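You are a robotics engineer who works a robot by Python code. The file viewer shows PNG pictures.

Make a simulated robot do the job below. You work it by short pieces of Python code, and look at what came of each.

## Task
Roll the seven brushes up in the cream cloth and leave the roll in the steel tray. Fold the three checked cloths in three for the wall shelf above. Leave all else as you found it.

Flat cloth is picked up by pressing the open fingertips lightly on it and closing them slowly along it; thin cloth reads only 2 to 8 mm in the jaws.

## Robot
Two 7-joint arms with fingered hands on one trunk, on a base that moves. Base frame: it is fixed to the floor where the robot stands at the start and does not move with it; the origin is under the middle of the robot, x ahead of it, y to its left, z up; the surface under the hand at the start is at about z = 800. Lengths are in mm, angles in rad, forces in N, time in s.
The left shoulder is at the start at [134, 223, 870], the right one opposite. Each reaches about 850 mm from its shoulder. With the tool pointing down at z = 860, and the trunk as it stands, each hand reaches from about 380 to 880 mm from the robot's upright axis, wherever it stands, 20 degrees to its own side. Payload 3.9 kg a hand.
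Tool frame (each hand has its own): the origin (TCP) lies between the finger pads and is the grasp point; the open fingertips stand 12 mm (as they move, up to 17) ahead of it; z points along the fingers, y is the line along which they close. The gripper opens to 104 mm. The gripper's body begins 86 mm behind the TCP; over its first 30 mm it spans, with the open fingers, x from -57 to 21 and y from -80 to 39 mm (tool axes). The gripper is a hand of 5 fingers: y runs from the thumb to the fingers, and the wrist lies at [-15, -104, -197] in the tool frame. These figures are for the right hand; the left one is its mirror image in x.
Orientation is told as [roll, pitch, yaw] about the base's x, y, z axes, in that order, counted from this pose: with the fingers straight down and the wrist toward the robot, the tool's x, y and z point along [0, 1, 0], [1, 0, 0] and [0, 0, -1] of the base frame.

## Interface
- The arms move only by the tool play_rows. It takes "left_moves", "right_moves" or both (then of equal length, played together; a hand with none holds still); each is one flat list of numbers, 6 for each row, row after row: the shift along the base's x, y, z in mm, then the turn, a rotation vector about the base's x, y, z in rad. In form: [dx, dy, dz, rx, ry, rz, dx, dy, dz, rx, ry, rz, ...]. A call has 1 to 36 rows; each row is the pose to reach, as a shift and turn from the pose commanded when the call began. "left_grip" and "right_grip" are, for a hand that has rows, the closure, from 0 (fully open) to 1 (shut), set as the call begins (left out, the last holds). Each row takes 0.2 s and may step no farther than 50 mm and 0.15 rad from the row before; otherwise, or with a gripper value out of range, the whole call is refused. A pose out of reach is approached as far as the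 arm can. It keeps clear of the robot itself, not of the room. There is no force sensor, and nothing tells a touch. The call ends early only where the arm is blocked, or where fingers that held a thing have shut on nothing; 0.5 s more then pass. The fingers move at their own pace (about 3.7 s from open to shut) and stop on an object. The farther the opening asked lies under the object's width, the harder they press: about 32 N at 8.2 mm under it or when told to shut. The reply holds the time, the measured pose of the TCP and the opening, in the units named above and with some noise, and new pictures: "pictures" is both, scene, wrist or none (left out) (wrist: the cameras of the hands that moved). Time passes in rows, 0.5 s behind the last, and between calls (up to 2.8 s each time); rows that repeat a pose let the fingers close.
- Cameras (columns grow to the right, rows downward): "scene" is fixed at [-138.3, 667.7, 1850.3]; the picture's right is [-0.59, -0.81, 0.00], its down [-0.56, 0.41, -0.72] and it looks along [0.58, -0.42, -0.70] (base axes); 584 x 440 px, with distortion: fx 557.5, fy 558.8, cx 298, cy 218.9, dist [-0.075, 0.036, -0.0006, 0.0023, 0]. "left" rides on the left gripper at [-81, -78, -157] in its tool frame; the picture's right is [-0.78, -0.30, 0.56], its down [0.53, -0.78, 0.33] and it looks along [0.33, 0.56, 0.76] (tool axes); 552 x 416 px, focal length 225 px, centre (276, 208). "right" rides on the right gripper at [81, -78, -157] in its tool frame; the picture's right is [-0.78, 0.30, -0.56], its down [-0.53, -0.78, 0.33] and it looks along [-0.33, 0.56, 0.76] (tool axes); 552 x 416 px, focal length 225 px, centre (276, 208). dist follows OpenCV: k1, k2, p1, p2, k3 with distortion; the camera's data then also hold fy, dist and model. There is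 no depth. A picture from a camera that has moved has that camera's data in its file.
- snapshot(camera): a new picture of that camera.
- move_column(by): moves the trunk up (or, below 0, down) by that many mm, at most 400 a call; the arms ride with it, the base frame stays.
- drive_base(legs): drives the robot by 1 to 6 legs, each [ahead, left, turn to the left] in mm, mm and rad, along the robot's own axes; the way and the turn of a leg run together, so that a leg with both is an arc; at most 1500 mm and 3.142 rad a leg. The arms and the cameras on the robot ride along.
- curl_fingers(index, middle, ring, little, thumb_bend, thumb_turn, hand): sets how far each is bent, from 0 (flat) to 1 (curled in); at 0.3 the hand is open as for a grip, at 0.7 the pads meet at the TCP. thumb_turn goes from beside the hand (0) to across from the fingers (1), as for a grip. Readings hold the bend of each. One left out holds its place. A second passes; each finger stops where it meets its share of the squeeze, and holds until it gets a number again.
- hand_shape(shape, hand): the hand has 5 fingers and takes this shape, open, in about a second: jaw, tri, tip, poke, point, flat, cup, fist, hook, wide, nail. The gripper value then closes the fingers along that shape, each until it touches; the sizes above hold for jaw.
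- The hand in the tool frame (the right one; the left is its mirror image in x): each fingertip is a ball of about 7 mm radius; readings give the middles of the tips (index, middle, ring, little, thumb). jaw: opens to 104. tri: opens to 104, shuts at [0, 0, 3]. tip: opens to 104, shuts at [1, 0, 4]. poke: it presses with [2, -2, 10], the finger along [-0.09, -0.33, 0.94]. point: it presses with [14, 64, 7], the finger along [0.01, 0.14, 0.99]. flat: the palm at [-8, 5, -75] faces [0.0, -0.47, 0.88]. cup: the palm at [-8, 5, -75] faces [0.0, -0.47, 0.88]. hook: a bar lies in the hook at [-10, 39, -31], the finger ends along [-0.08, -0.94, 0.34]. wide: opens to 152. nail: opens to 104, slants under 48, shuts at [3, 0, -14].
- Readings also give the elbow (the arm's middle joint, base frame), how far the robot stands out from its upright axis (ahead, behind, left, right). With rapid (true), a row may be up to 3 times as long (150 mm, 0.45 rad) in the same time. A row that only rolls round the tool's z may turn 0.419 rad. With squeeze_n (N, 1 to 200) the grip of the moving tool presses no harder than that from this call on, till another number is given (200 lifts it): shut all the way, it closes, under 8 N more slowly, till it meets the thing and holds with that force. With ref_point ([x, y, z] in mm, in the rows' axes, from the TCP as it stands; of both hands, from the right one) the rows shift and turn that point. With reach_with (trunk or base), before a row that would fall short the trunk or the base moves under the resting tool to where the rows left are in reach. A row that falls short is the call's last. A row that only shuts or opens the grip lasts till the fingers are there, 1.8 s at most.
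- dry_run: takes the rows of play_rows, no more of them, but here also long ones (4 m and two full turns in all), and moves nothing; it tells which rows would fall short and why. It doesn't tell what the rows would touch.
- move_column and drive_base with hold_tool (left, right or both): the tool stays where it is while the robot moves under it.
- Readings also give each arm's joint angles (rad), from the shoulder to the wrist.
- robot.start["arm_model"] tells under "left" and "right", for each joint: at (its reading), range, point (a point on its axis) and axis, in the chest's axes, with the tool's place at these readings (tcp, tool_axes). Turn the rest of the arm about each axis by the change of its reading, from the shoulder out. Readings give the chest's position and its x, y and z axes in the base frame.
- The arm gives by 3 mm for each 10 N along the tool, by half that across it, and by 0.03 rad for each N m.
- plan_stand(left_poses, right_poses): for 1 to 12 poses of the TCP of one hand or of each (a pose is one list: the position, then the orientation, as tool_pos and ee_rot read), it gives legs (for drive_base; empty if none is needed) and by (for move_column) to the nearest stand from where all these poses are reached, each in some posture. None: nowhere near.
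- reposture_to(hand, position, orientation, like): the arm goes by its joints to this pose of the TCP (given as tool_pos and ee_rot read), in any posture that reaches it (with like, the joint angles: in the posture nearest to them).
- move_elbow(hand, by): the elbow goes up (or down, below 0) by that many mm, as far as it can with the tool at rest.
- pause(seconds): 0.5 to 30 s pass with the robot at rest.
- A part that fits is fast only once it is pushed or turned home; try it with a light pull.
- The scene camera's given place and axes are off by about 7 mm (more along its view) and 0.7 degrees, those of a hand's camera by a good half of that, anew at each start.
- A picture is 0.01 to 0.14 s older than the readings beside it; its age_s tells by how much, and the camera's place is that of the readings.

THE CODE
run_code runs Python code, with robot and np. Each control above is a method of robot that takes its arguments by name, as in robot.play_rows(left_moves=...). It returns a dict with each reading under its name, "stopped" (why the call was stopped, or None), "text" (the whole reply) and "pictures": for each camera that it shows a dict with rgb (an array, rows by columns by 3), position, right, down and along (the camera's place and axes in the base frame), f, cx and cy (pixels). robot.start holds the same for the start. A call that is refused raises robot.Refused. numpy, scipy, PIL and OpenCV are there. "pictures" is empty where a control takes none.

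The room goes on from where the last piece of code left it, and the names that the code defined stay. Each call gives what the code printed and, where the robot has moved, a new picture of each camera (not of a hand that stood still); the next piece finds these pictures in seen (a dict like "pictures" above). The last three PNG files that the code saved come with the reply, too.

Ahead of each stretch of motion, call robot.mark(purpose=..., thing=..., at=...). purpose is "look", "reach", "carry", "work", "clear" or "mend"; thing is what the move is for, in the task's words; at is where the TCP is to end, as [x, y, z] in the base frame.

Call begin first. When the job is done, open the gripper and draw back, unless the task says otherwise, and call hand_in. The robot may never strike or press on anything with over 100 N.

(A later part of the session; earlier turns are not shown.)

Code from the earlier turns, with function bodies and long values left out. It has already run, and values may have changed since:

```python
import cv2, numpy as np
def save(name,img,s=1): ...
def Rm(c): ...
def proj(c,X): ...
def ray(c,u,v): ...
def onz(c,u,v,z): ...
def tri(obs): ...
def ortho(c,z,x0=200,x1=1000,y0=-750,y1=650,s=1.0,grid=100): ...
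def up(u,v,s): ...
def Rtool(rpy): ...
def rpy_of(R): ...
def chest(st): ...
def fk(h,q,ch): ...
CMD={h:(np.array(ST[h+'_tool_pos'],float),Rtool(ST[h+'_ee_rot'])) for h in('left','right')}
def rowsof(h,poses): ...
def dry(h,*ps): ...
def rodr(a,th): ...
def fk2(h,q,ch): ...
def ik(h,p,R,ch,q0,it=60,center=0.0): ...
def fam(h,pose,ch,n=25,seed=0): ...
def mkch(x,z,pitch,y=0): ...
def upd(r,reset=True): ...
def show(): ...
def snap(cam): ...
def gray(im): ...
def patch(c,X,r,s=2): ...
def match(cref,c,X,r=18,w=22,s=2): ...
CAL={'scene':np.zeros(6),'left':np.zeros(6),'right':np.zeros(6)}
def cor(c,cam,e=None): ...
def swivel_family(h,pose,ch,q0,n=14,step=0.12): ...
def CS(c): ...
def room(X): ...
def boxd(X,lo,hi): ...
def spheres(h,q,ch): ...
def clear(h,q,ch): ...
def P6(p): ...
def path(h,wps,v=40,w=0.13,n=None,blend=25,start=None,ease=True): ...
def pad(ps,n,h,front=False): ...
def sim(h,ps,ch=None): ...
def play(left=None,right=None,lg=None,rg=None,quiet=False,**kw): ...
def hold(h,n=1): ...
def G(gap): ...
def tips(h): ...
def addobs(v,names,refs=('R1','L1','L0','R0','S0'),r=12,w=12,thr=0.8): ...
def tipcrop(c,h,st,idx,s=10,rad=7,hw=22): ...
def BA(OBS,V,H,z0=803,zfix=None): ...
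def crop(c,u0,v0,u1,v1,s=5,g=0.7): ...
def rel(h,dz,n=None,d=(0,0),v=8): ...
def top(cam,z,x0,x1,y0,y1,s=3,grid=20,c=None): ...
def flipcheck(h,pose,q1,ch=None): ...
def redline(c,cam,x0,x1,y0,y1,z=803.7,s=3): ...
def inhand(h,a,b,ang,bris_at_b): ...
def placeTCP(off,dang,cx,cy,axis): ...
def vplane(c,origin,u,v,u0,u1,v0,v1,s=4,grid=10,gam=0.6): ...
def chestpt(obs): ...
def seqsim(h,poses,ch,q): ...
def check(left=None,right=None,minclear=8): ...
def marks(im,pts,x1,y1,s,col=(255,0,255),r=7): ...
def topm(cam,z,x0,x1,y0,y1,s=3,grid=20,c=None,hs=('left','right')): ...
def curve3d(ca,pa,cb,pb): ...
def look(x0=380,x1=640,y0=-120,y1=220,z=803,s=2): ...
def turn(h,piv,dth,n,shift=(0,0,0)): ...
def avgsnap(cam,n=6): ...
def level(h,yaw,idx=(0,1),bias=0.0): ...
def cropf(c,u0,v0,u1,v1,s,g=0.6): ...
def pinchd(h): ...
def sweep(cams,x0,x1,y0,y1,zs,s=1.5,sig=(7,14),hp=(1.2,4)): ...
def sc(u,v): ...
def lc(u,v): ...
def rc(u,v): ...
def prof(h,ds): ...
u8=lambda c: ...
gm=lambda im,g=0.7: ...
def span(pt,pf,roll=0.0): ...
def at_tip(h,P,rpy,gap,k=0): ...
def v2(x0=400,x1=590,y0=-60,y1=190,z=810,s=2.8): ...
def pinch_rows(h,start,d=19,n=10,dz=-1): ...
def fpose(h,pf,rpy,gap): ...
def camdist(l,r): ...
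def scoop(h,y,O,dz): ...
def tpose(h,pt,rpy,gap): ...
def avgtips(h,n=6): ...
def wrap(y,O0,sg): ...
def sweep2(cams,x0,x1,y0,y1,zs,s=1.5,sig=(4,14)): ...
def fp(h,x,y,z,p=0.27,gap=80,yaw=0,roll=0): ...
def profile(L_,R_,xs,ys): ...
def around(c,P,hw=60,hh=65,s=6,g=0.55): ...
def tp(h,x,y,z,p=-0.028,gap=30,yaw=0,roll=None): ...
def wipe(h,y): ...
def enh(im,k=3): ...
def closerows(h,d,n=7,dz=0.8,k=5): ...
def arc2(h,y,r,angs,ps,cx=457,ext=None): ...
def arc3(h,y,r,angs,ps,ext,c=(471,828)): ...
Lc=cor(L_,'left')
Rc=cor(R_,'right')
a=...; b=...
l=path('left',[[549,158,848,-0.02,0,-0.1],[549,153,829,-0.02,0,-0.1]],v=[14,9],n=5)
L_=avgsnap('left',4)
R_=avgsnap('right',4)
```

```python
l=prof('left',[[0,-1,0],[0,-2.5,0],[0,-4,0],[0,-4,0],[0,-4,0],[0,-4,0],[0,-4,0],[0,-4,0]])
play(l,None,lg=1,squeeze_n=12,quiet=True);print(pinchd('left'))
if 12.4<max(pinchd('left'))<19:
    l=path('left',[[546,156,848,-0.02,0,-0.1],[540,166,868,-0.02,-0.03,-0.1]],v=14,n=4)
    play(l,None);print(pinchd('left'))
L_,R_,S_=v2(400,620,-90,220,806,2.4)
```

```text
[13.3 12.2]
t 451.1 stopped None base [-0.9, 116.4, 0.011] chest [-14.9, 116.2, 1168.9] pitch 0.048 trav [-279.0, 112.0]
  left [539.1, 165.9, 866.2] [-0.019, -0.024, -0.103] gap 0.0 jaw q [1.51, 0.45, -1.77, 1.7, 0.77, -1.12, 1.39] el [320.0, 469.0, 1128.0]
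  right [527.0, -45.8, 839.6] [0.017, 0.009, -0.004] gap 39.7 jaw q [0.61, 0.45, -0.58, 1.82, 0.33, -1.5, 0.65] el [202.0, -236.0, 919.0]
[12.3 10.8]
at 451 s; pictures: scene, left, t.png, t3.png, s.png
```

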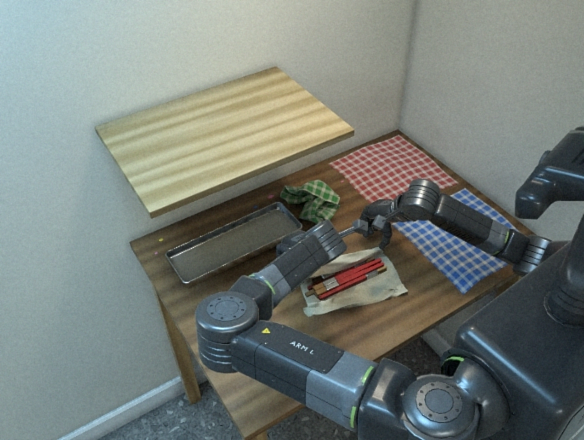

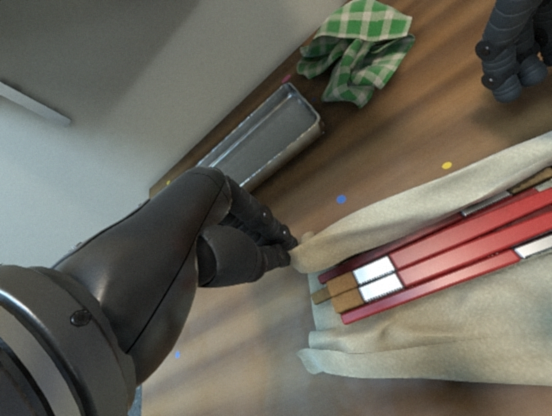

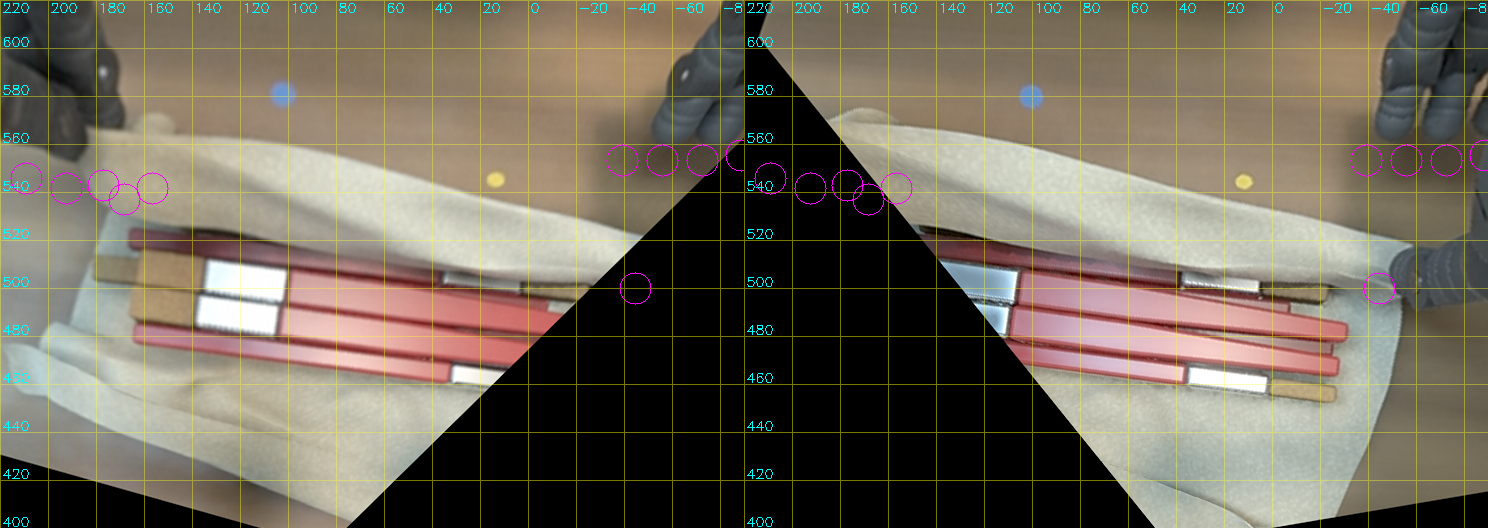

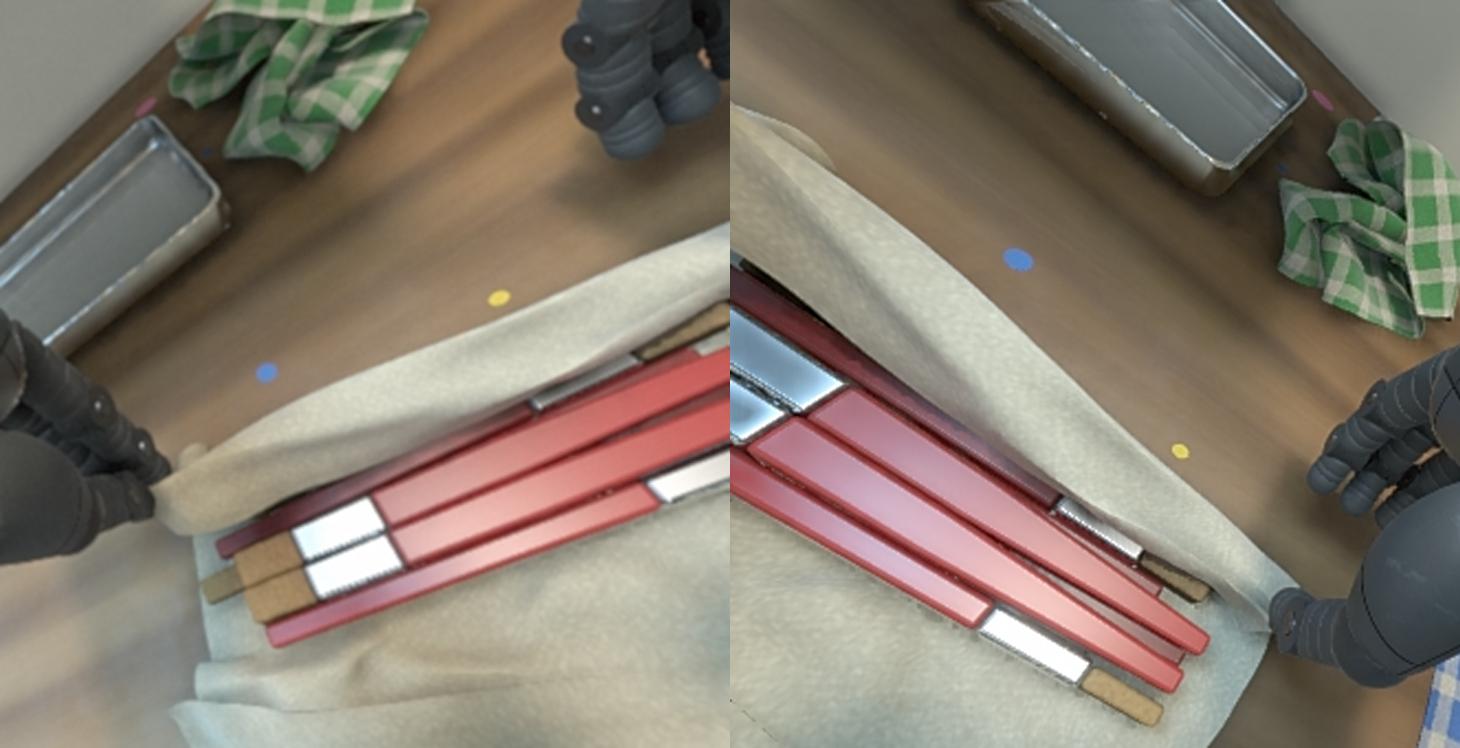

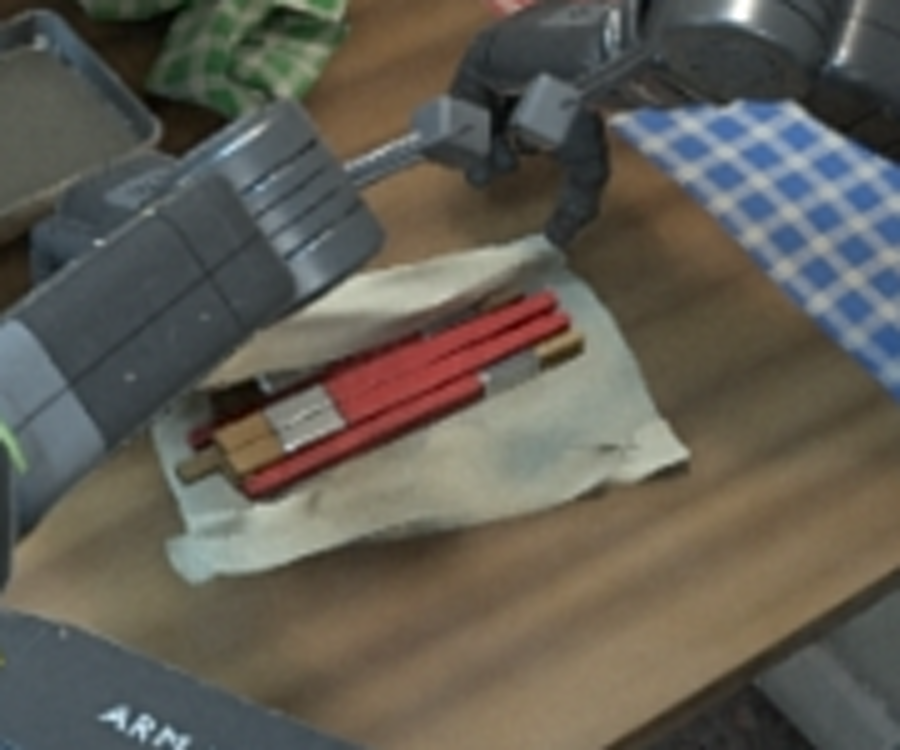

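```python
L_=avgsnap('left',6);R_=avgsnap('right',6);S_=avgsnap('scene',8)
def sil(c,y,z,x0=490,x1=600):
    xs=np.arange(x0,x1,0.25);uv=proj(c,np.stack([xs,0*xs+y,0*xs+z],1)).astype(np.float32)
    v=cv2.remap(c['rgb'],uv[None,:,0],uv[None,:,1],cv2.INTER_LINEAR)[0]
    g=v[:,1]+v[:,2];g=np.convolve(g,np.ones(5)/5,'same');d=g[12:-4]-g[4:-12]
    return xs[8+int(np.argmin(d))]
Sc=cor(S_,'scene') if 'scene' in CAL else S_;Rc=cor(R_,'right');Lc=cor(L_,'left')
for y in (-40,-20,0,20,40):
    print(y,[(z,sil(Sc,y,z,505,570),sil(Rc,y,z,505,570),sil(Lc,y,z,505,570)) for z in (810,820,830,840)])
save('a.png',enh(cropf(S_,320,235,400,290,12,0.9),2))
```

```text
-40 [(810, np.float64(523.0), np.float64(521.0), np.float64(521.75)), (820, np.float64(515.25), np.float64(516.5), np.float64(540.25)), (830, np.float64(507.0), np.float64(511.75), np.float64(556.5)), (840, np.float64(518.25), np.float64(507.0), np.float64(558.5))]
-20 [(810, np.float64(530.5), np.float64(526.25), np.float64(527.25)), (820, np.float64(521.75), np.float64(521.75), np.float64(522.25)), (830, np.float64(512.0), np.float64(517.0), np.float64(517.0)), (840, np.float64(507.0), np.float64(512.0), np.float64(512.0))]
0 [(810, np.float64(539.25), np.float64(530.75), np.float64(531.75)), (820, np.float64(530.0), np.float64(526.25), np.float64(527.0)), (830, np.float64(520.0), np.float64(521.75), np.float64(522.5)), (840, np.float64(511.25), np.float64(517.0), np.float64(517.75))]
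20 [(810, np.float64(546.75), np.float64(535.25), np.float64(536.25)), (820, np.float64(537.0), np.float64(530.5), np.float64(531.5)), (830, np.float64(528.0), np.float64(525.75), np.float64(526.5)), (840, np.float64(519.75), np.float64(521.25), np.float64(521.75))]
40 [(810, np.float64(553.5), np.float64(540.0), np.float64(542.0)), (820, np.float64(544.75), np.float64(535.25), np.float64(537.0)), (830, np.float64(536.0), np.float64(530.75), np.float64(532.0)), (840, np.float64(527.0), np.float64(526.0), np.float64(527.0))]
at 451 s; pictures: a.png
```

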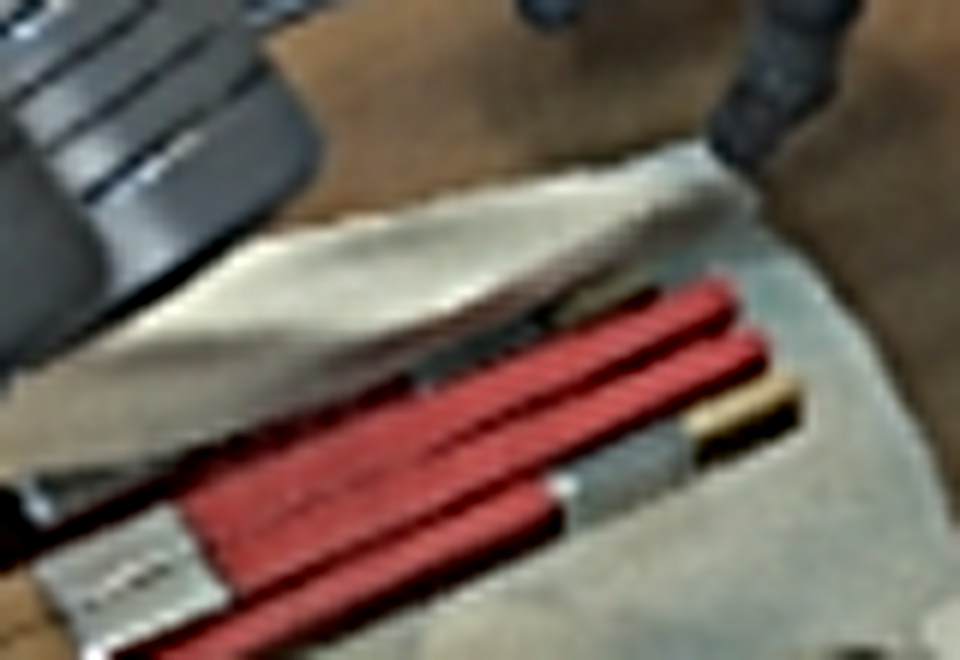

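```python
robot.mark(purpose='mend',thing='cream cloth (take the inner flap with the right hand too)',at=[523,4,829])
r=path('right',[[524,-20,850,0.15,0,-0.08],[523,2,844,0.22,0,-0.12],[523,4,829,0.22,0,-0.12]],v=[16,14,8],n=7)
print(camdist([CMD['left']]*len(r),r))
if check(None,r):
    play(None,r,rg=G(26))
    print(tips('right').round(1),pinchd('left'))
    L_=avgsnap('left',4);R_=avgsnap('right',4)
    save('a.png',np.hstack([around(L_,[520,10,822],60,50,6,0.8),around(R_,[520,5,822],60,50,6,0.8)]))
```

```text
42.78178910859893
right 7 {'clear': (45, 'table', 'elbow'), 'err': np.float64(0.3), 'margin': np.float64(0.5), 'q': [0.54, 0.35, -0.54, 1.83, 0.28, -1.44, 0.82], 'el': [190.0, -208.0, 897.0]}
['every row is in reach']
t 453.1 stopped None base [-0.9, 116.4, 0.011] chest [-15.0, 116.5, 1168.9] pitch 0.048 trav [-279.0, 112.0]
  left [539.3, 166.2, 865.8] [-0.023, -0.031, -0.103] gap 0.0 jaw q [1.51, 0.46, -1.77, 1.7, 0.76, -1.12, 1.4] el [320.0, 471.0, 1127.0]
  right [523.4, 4.2, 828.7] [0.218, -0.002, -0.122] gap 25.6 jaw q [0.53, 0.35, -0.54, 1.82, 0.27, -1.43, 0.82] el [187.0, -206.0, 896.0]
[[544.2   8.6 826. ]
 [542.5  -7.6 822.4]
 [541.  -25.1 822. ]
 [541.4 -42.8 831.3]
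 [502.4   7.7 825.8]] [12.3 10.8]
crop 413 119 6
crop 210 203 6
at 453 s; pictures: scene, right, a.png
```

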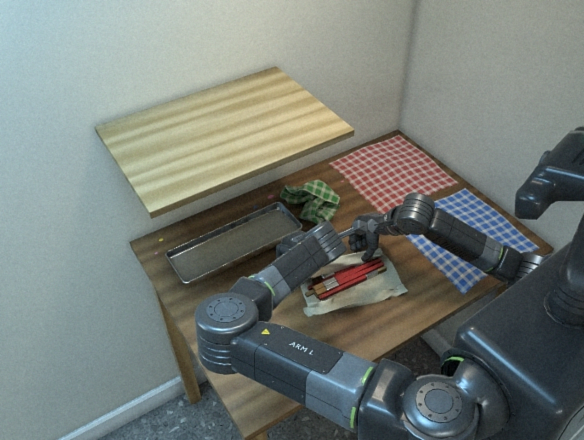

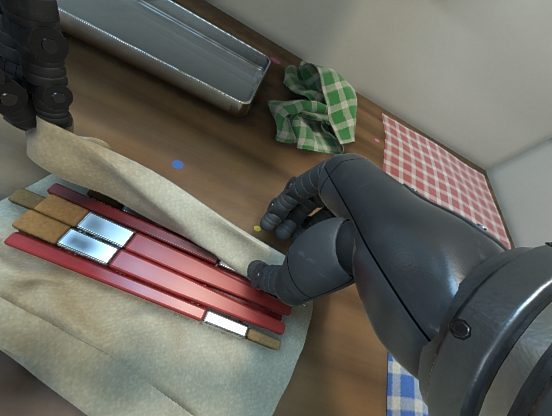

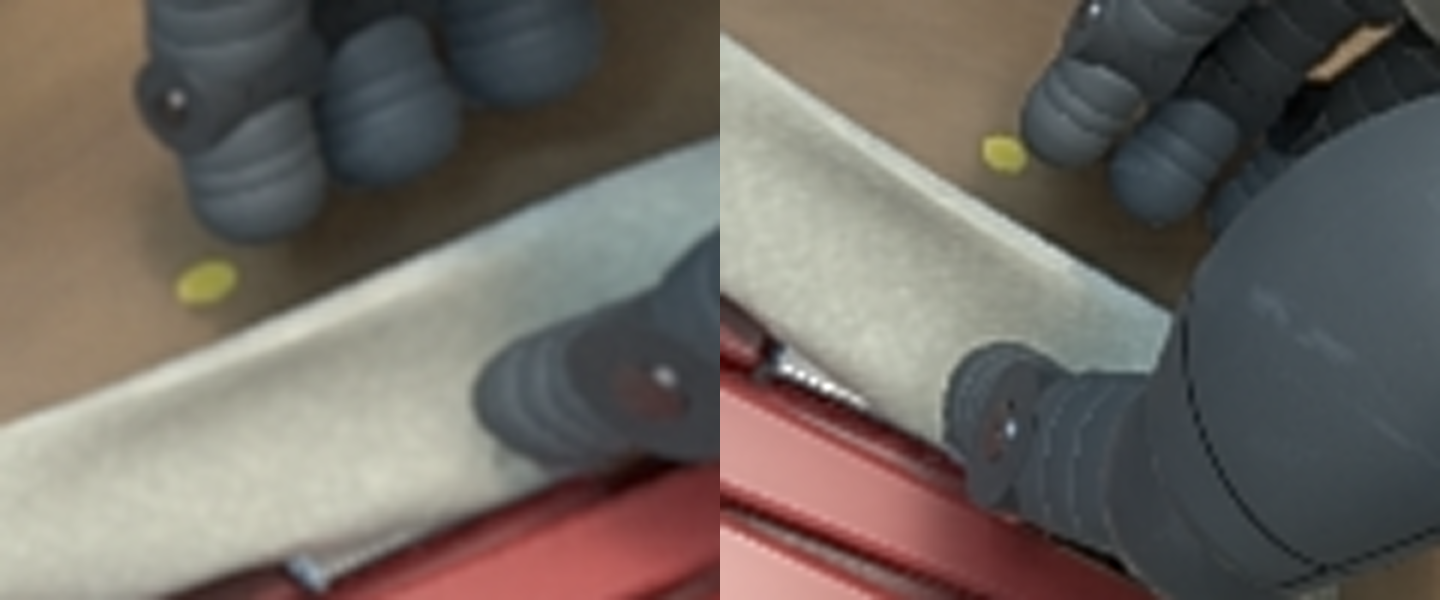

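```python
r=prof('right',[[0,0,-0.5],[0,0,-1],[0.5,0,-1.5],[1,0,-2],[1,0,-2],[1,0,-2]])
play(None,r,rg=1,squeeze_n=12,quiet=True);print(pinchd('right'),pinchd('left'))
if 12.4<max(pinchd('right'))<18:
    play(None,rel('right',16,3,(-2,0)));print(pinchd('right'),pinchd('left'))
L_,R_,S_=v2(400,620,-90,220,806,2.4)
```

```text
[14.9 15.7] [12.2 10.1]
t 457.2 stopped None base [-0.9, 116.4, 0.011] chest [-14.8, 116.5, 1168.4] pitch 0.049 trav [-279.0, 112.0]
  left [539.3, 166.3, 865.8] [-0.023, -0.031, -0.103] gap 0.0 jaw q [1.51, 0.46, -1.77, 1.7, 0.76, -1.12, 1.4] el [320.0, 471.0, 1127.0]
  right [522.4, 3.7, 842.6] [0.218, -0.002, -0.12] gap 0.0 jaw q [0.56, 0.36, -0.55, 1.85, 0.29, -1.46, 0.83] el [193.0, -209.0, 901.0]
[14.9 15.7] [12.2 10.1]
at 457 s; pictures: scene, right, t.png, t3.png, s.png
```

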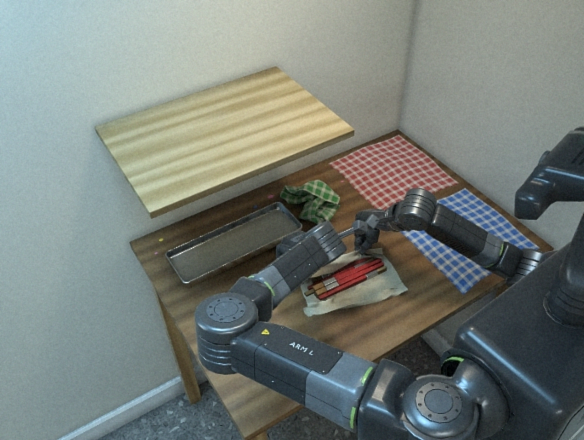

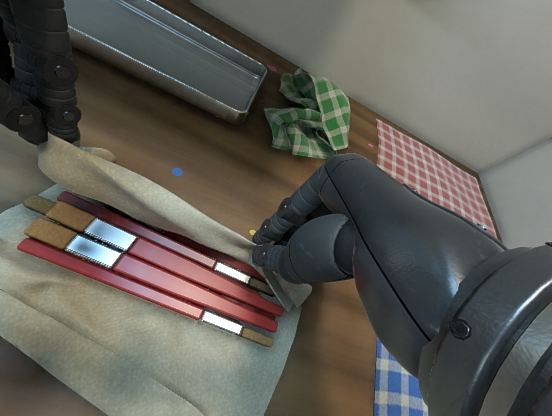

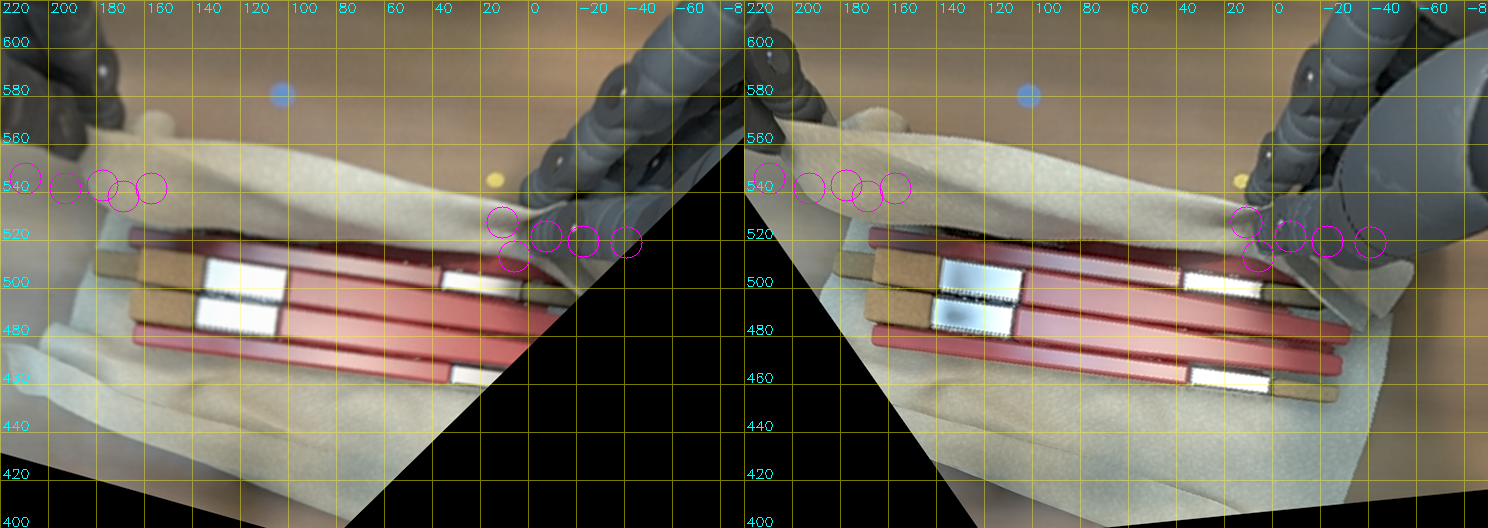

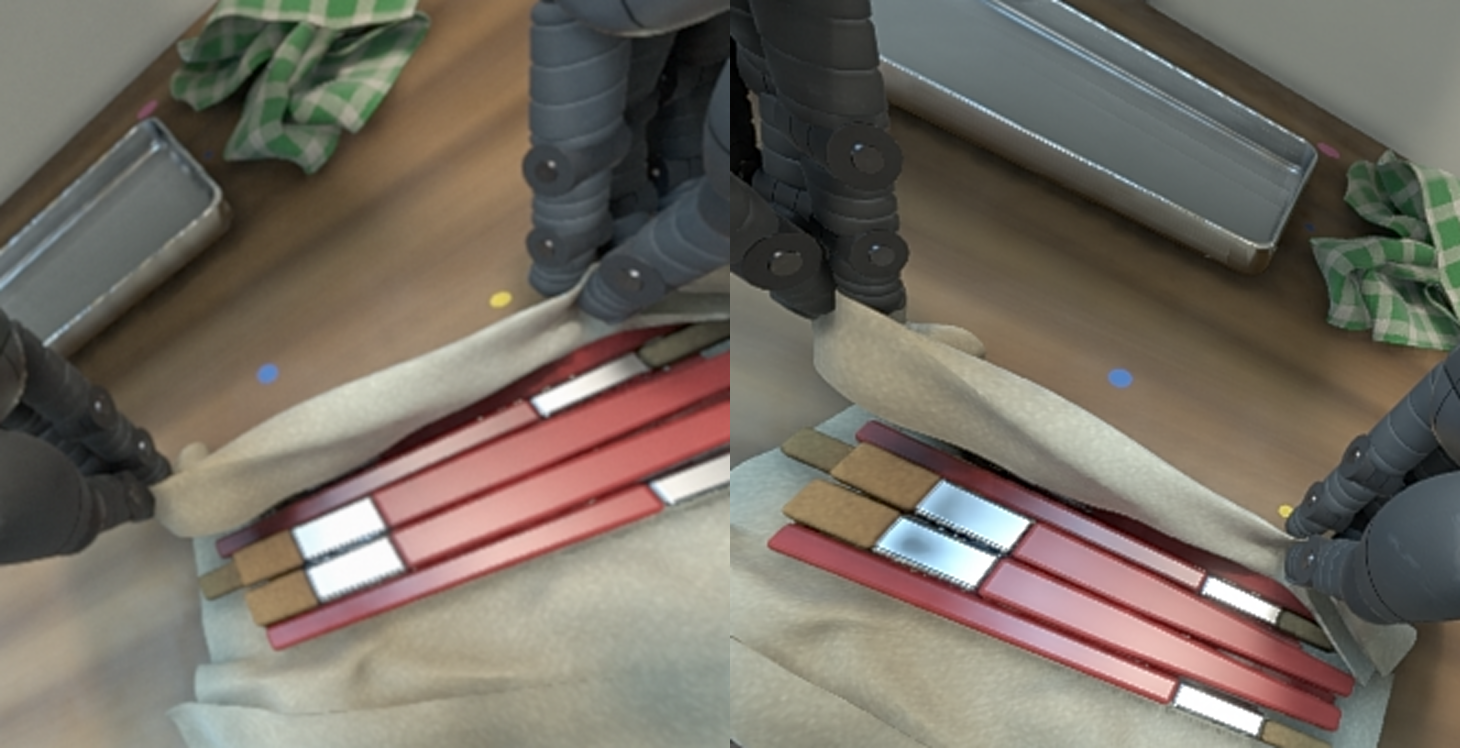

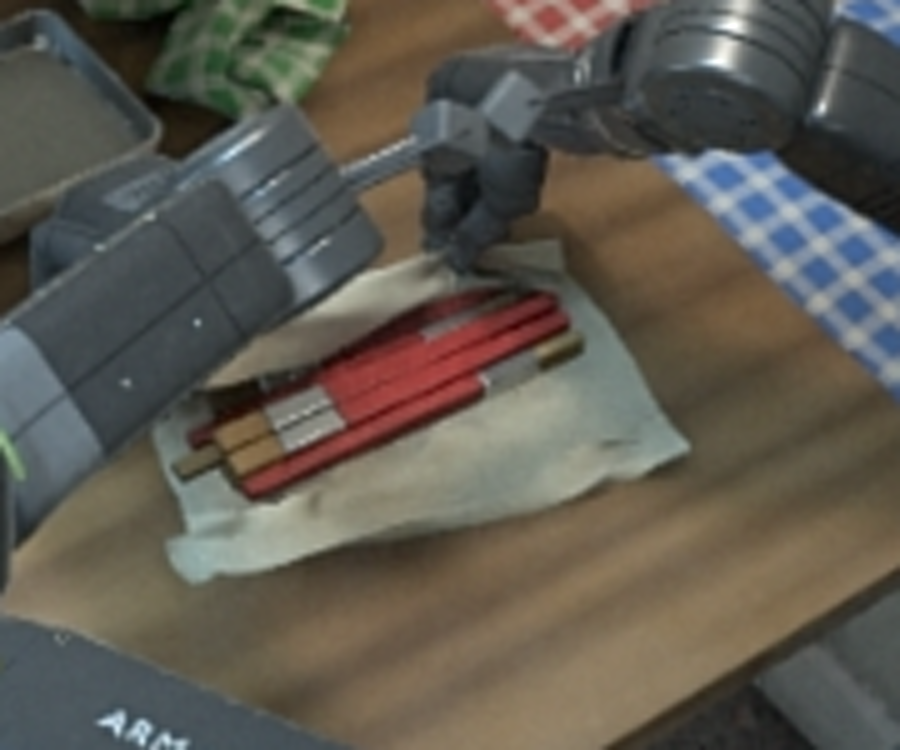

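```python
robot.mark(purpose='work',thing='cream cloth (wrap the inner flap over the brushes)',at=[455,8,822])
l=path('left',[[535,171,880,-0.15,-0.05,-0.13],[528,173,892,-0.2,-0.06,-0.15]],v=8,n=7)
r=path('right',[[516,3,857,0.22,-0.02,-0.13],[506,3,871,0.22,-0.04,-0.15]],v=8,n=7)
print(camdist(l,r))
if check(l,r):
    play(l,r);print(pinchd('left'),pinchd('right'))
    L_,R_,S_=v2(400,620,-90,220,806,2.4)
```

```text
45.76873468656297
left 7 {'clear': (105, 'table', 'knuck'), 'err': np.float64(0.3), 'margin': np.float64(0.7), 'q': [1.51, 0.61, -1.71, 1.81, 0.8, -0.95, 1.37], 'el': [297.0, 514.0, 1130.0]}
right 7 {'clear': (46, 'table', 'elbow'), 'err': np.float64(0.1), 'margin': np.float64(0.44), 'q': [0.56, 0.37, -0.54, 1.97, 0.26, -1.56, 0.88], 'el': [194.0, -213.0, 901.0]}
['every row is in reach']
t 459.1 stopped None base [-0.9, 116.4, 0.011] chest [-14.9, 116.8, 1168.4] pitch 0.048 trav [-279.0, 112.0]
  left [527.8, 172.6, 890.0] [-0.204, -0.059, -0.152] gap 0.0 jaw q [1.49, 0.61, -1.7, 1.81, 0.78, -0.95, 1.38] el [296.0, 515.0, 1125.0]
  right [506.4, 4.0, 870.8] [0.218, -0.038, -0.15] gap 0.0 jaw q [0.55, 0.36, -0.54, 1.97, 0.25, -1.56, 0.88] el [192.0, -211.0, 900.0]
[12.2 10.1] [14.9 15. ]
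at 459 s; pictures: scene, right, left, t.png, t3.png, s.png
```

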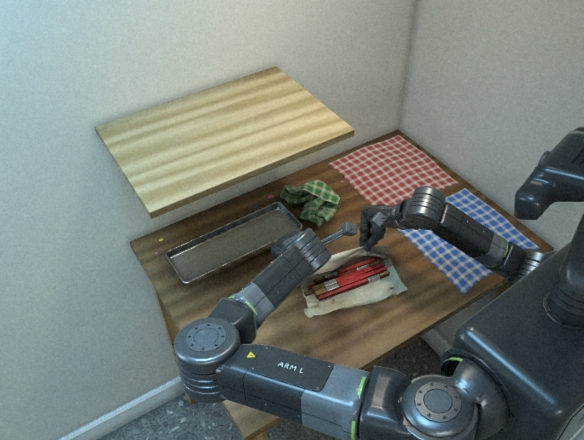

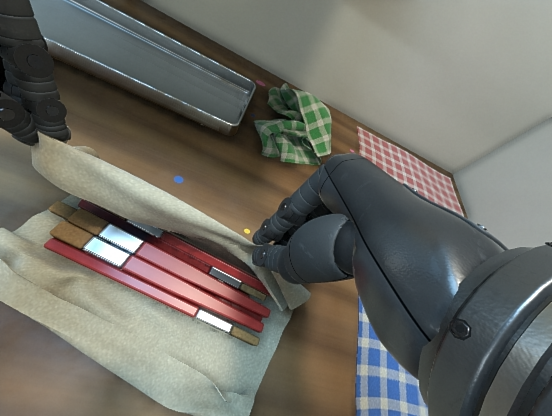

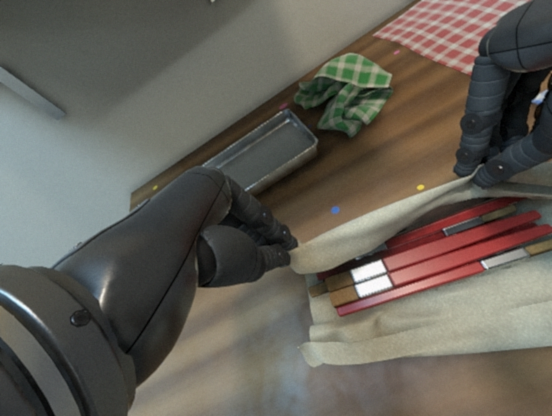

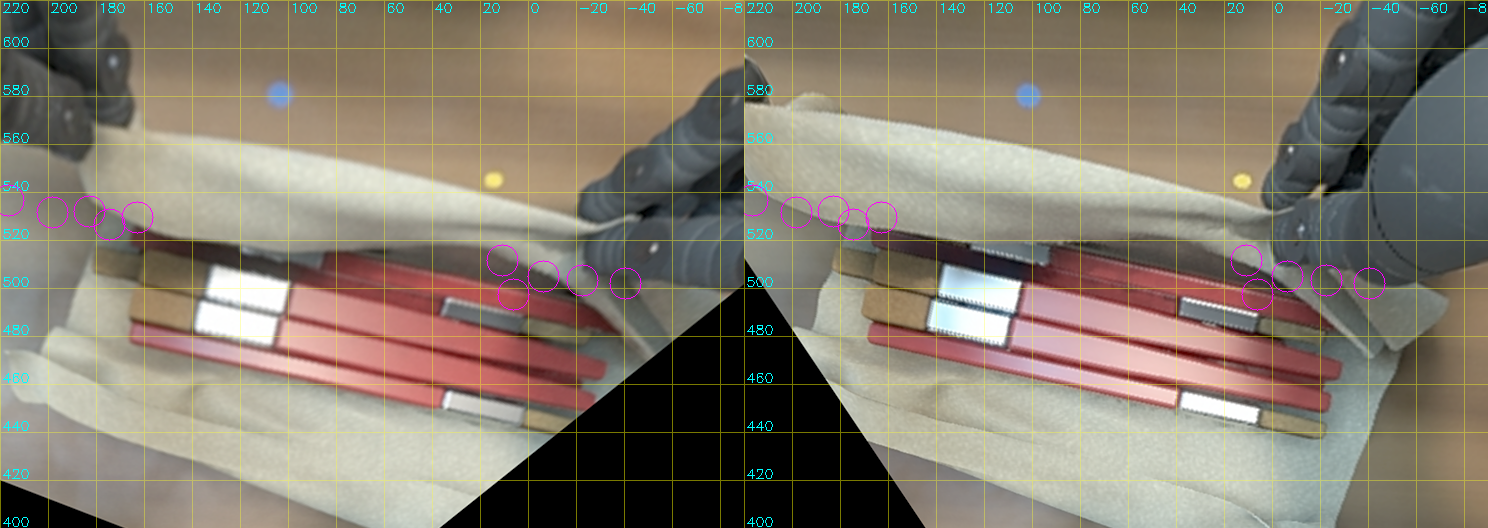

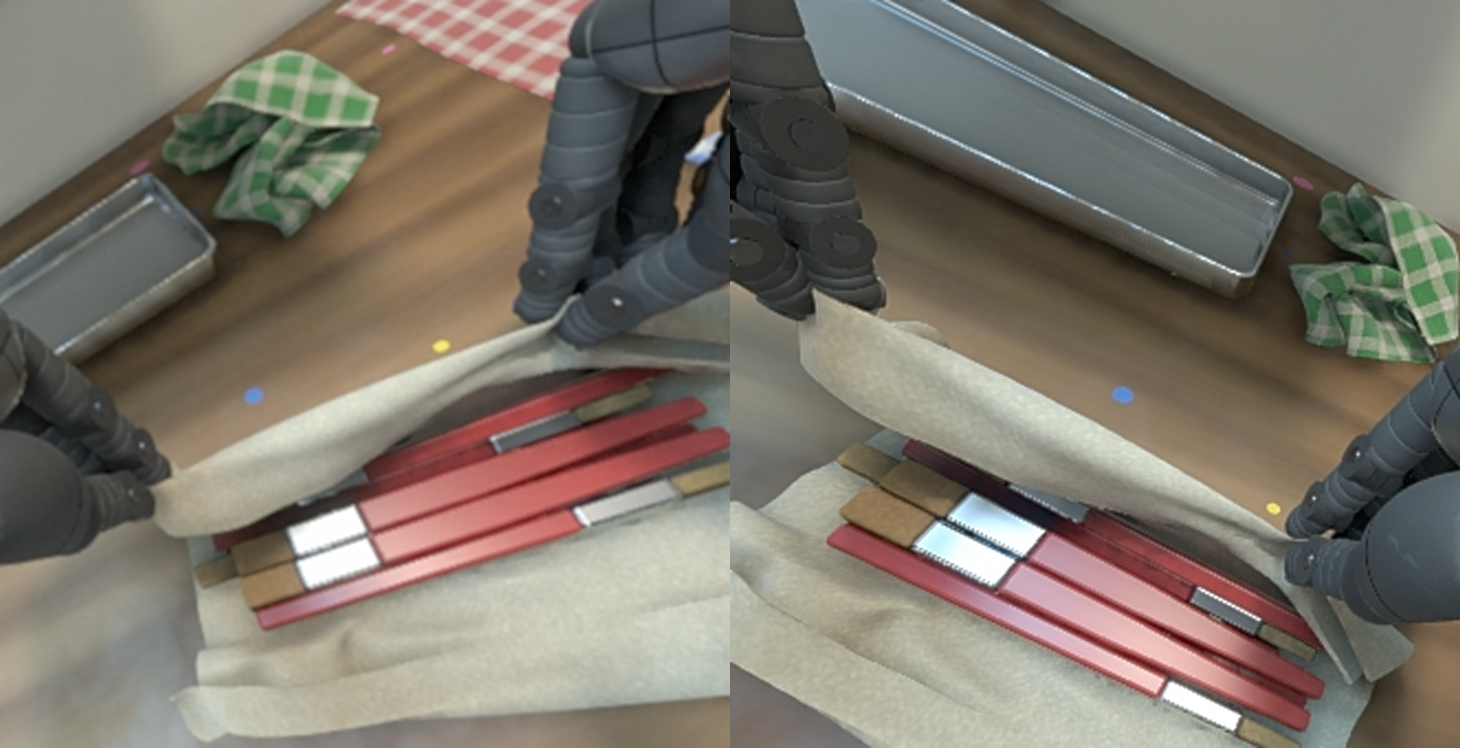

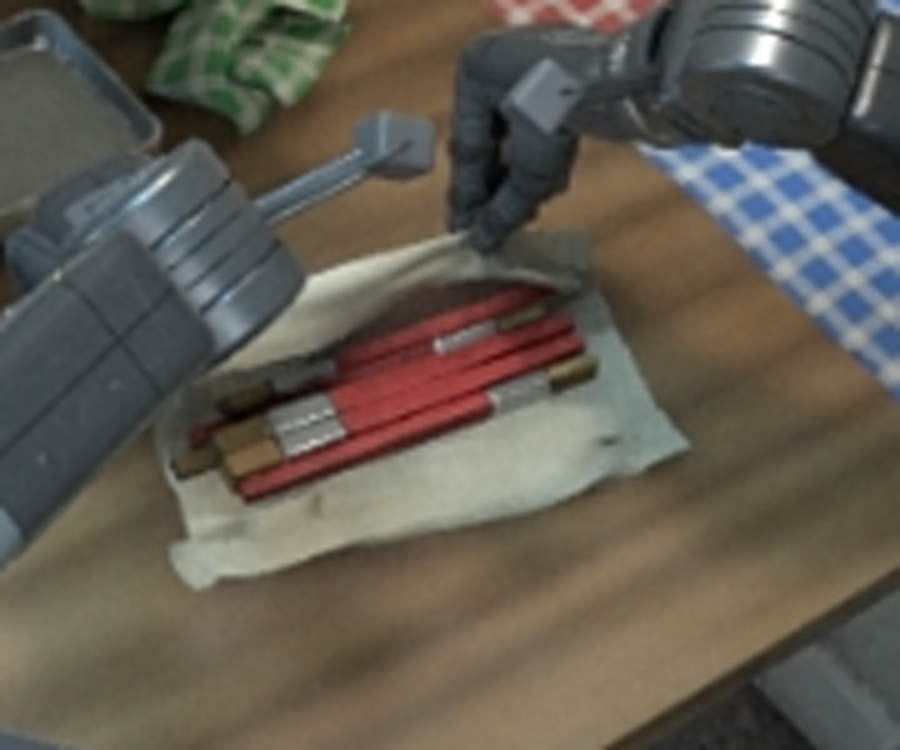

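```python
l=path('left',[[520,174,897,-0.2,-0.06,-0.17],[503,175,892,-0.2,-0.08,-0.19],[487,176,876,-0.2,-0.1,-0.2],[477,176,856,-0.2,-0.12,-0.2]],v=9,n=11)
r=path('right',[[495,4,883,0.22,-0.04,-0.17],[477,7,882,0.21,-0.06,-0.19],[459,10,872,0.2,-0.1,-0.2],[445,13,854,0.2,-0.12,-0.2]],v=9,n=11)
print(camdist(l,r))
if check(l,r):
    play(l,r);print(pinchd('left'),pinchd('right'))
    L_,R_,S_=v2(380,600,-90,220,806,2.4)
```

```text
69.75580748960854
left 11 {'clear': (87, 'table', 'knuck'), 'err': np.float64(0.3), 'margin': np.float64(0.52), 'q': [1.38, 0.69, -1.73, 1.99, 0.53, -0.97, 1.5], 'el': [276.0, 536.0, 1099.0]}
right 11 {'clear': (46, 'table', 'elbow'), 'err': np.float64(0.4), 'margin': np.float64(0.33), 'q': [0.39, 0.39, -0.64, 2.19, 0.03, -1.6, 1.01], 'el': [147.0, -220.0, 879.0]}
['every row is in reach']
t 461.8 stopped None base [-0.9, 116.4, 0.011] chest [-15.8, 117.0, 1169.4] pitch 0.047 trav [-279.0, 112.0]
  left [476.1, 176.6, 854.1] [-0.204, -0.117, -0.197] gap 0.0 jaw q [1.37, 0.69, -1.73, 1.99, 0.51, -0.96, 1.51] el [274.0, 537.0, 1095.0]
  right [445.2, 14.0, 854.1] [0.199, -0.115, -0.197] gap 0.0 jaw q [0.38, 0.39, -0.64, 2.18, 0.02, -1.58, 1.0] el [143.0, -218.0, 879.0]
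[12.2 10.1] [14.9 15. ]
at 462 s; pictures: scene, right, left, t.png, t3.png, s.png
```

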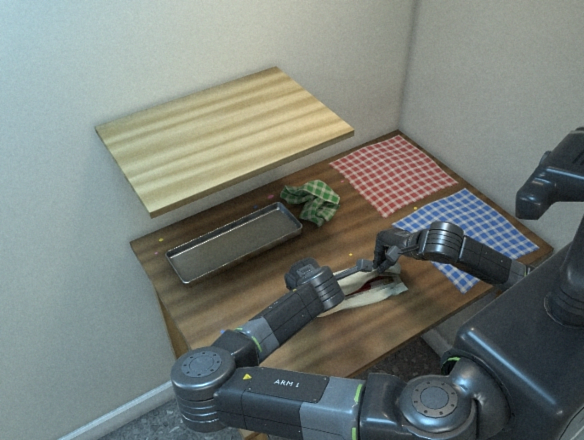

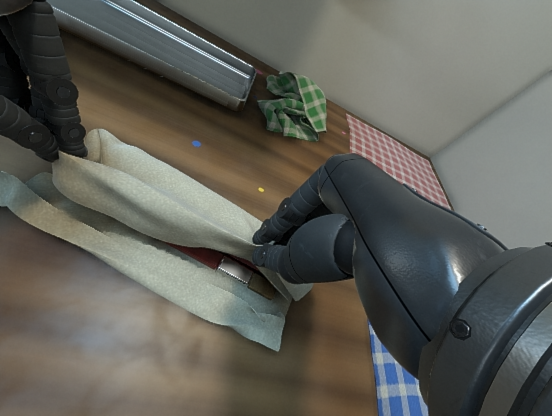

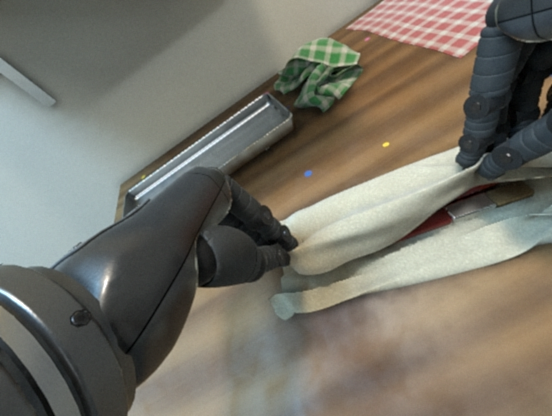

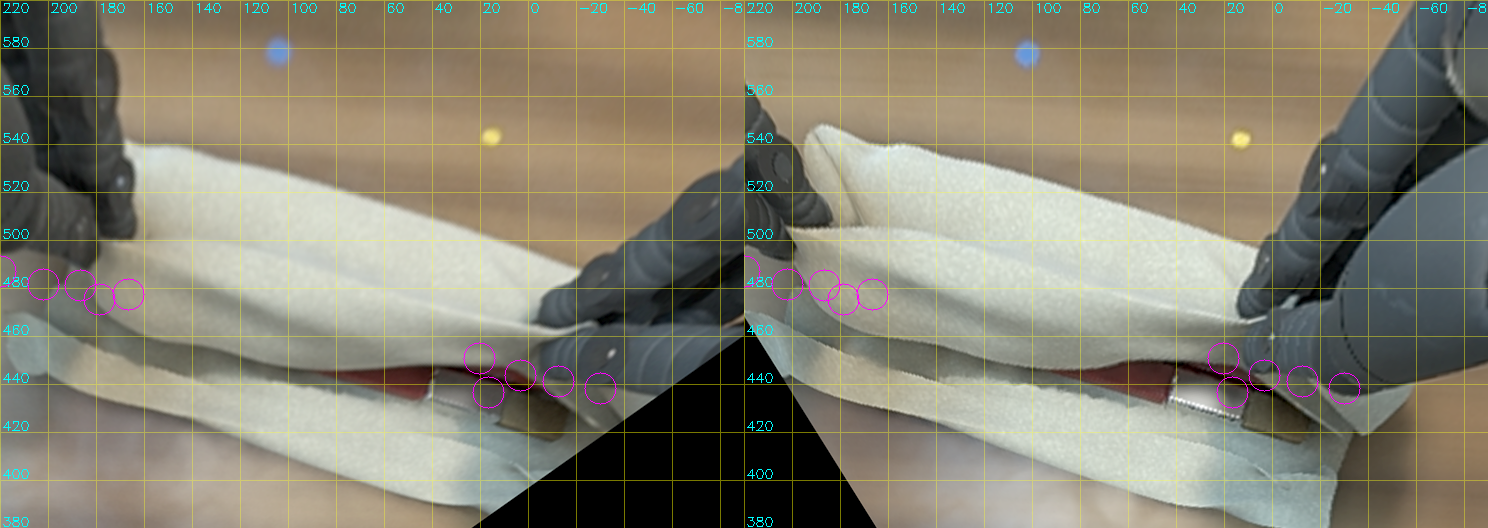

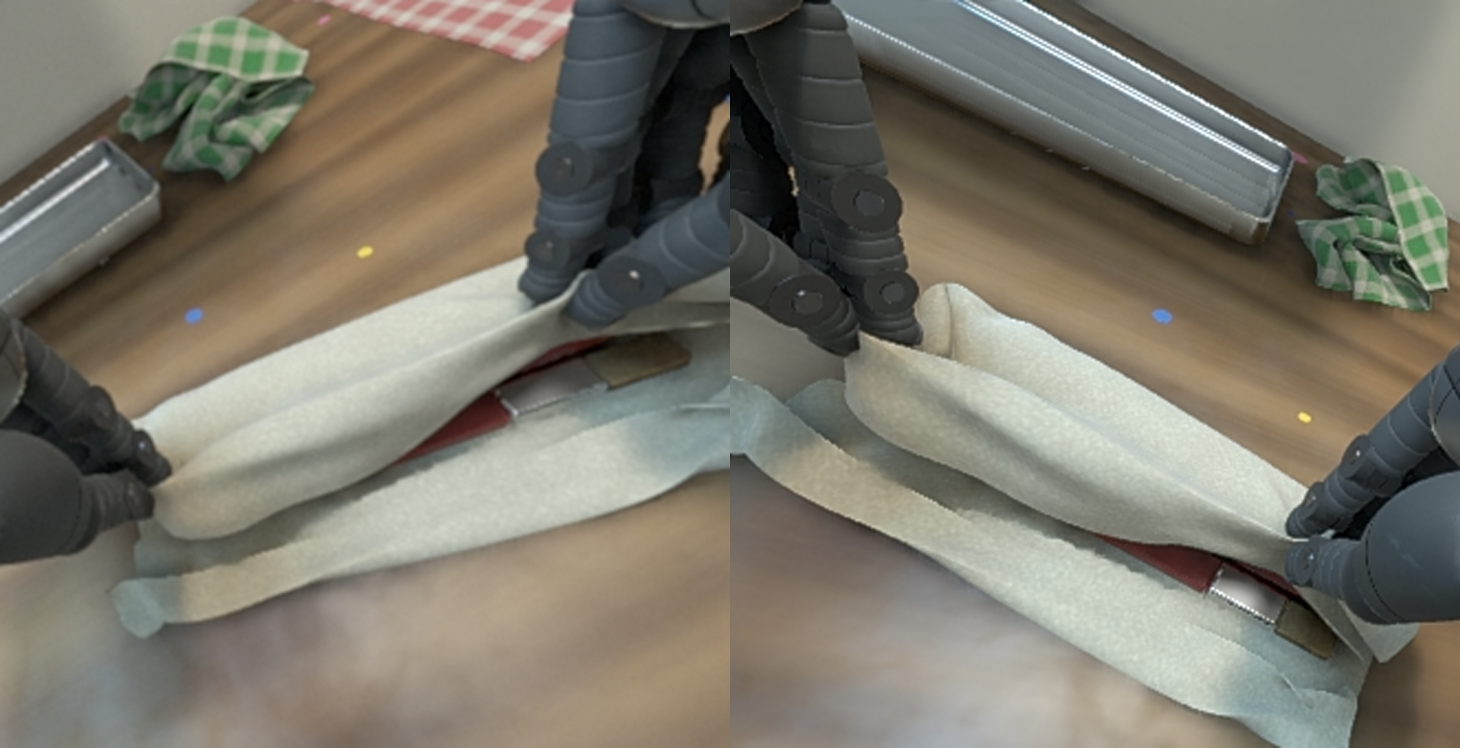

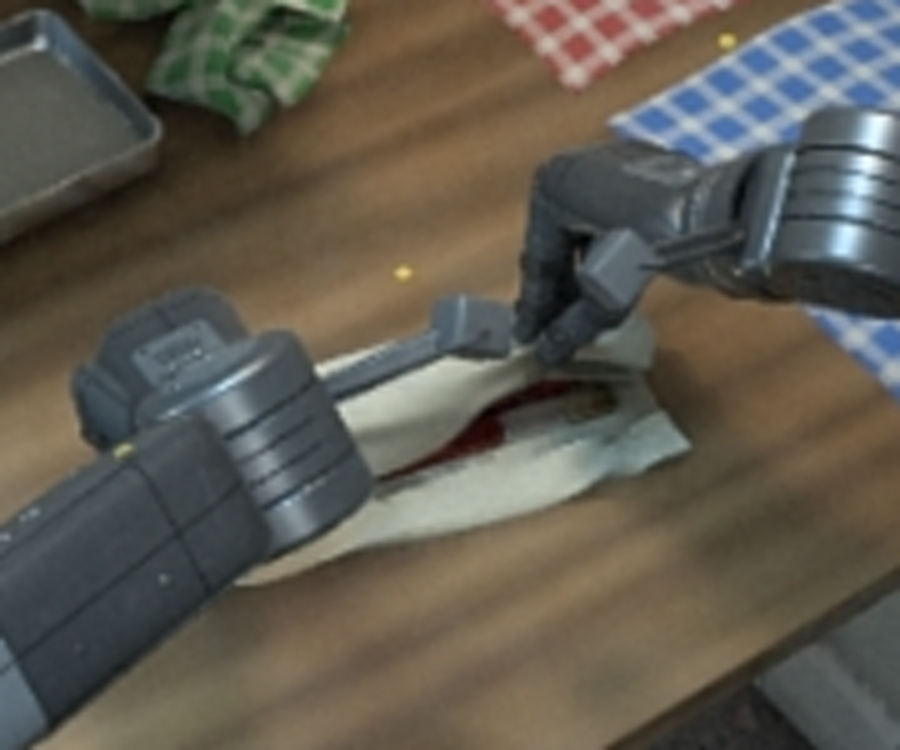

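```python
L_=avgsnap('left',8);R_=avgsnap('right',8);S_=avgsnap('scene',8)
Lc=cor(L_,'left');Rc=cor(R_,'right')
save('a.png',enh(cropf(L_,260,140,552,330,5,0.8),1.6))
save('b.png',enh(cropf(R_,0,120,320,360,4.5,0.8),1.6))
```

```text
at 462 s; pictures: a.png, b.png
```

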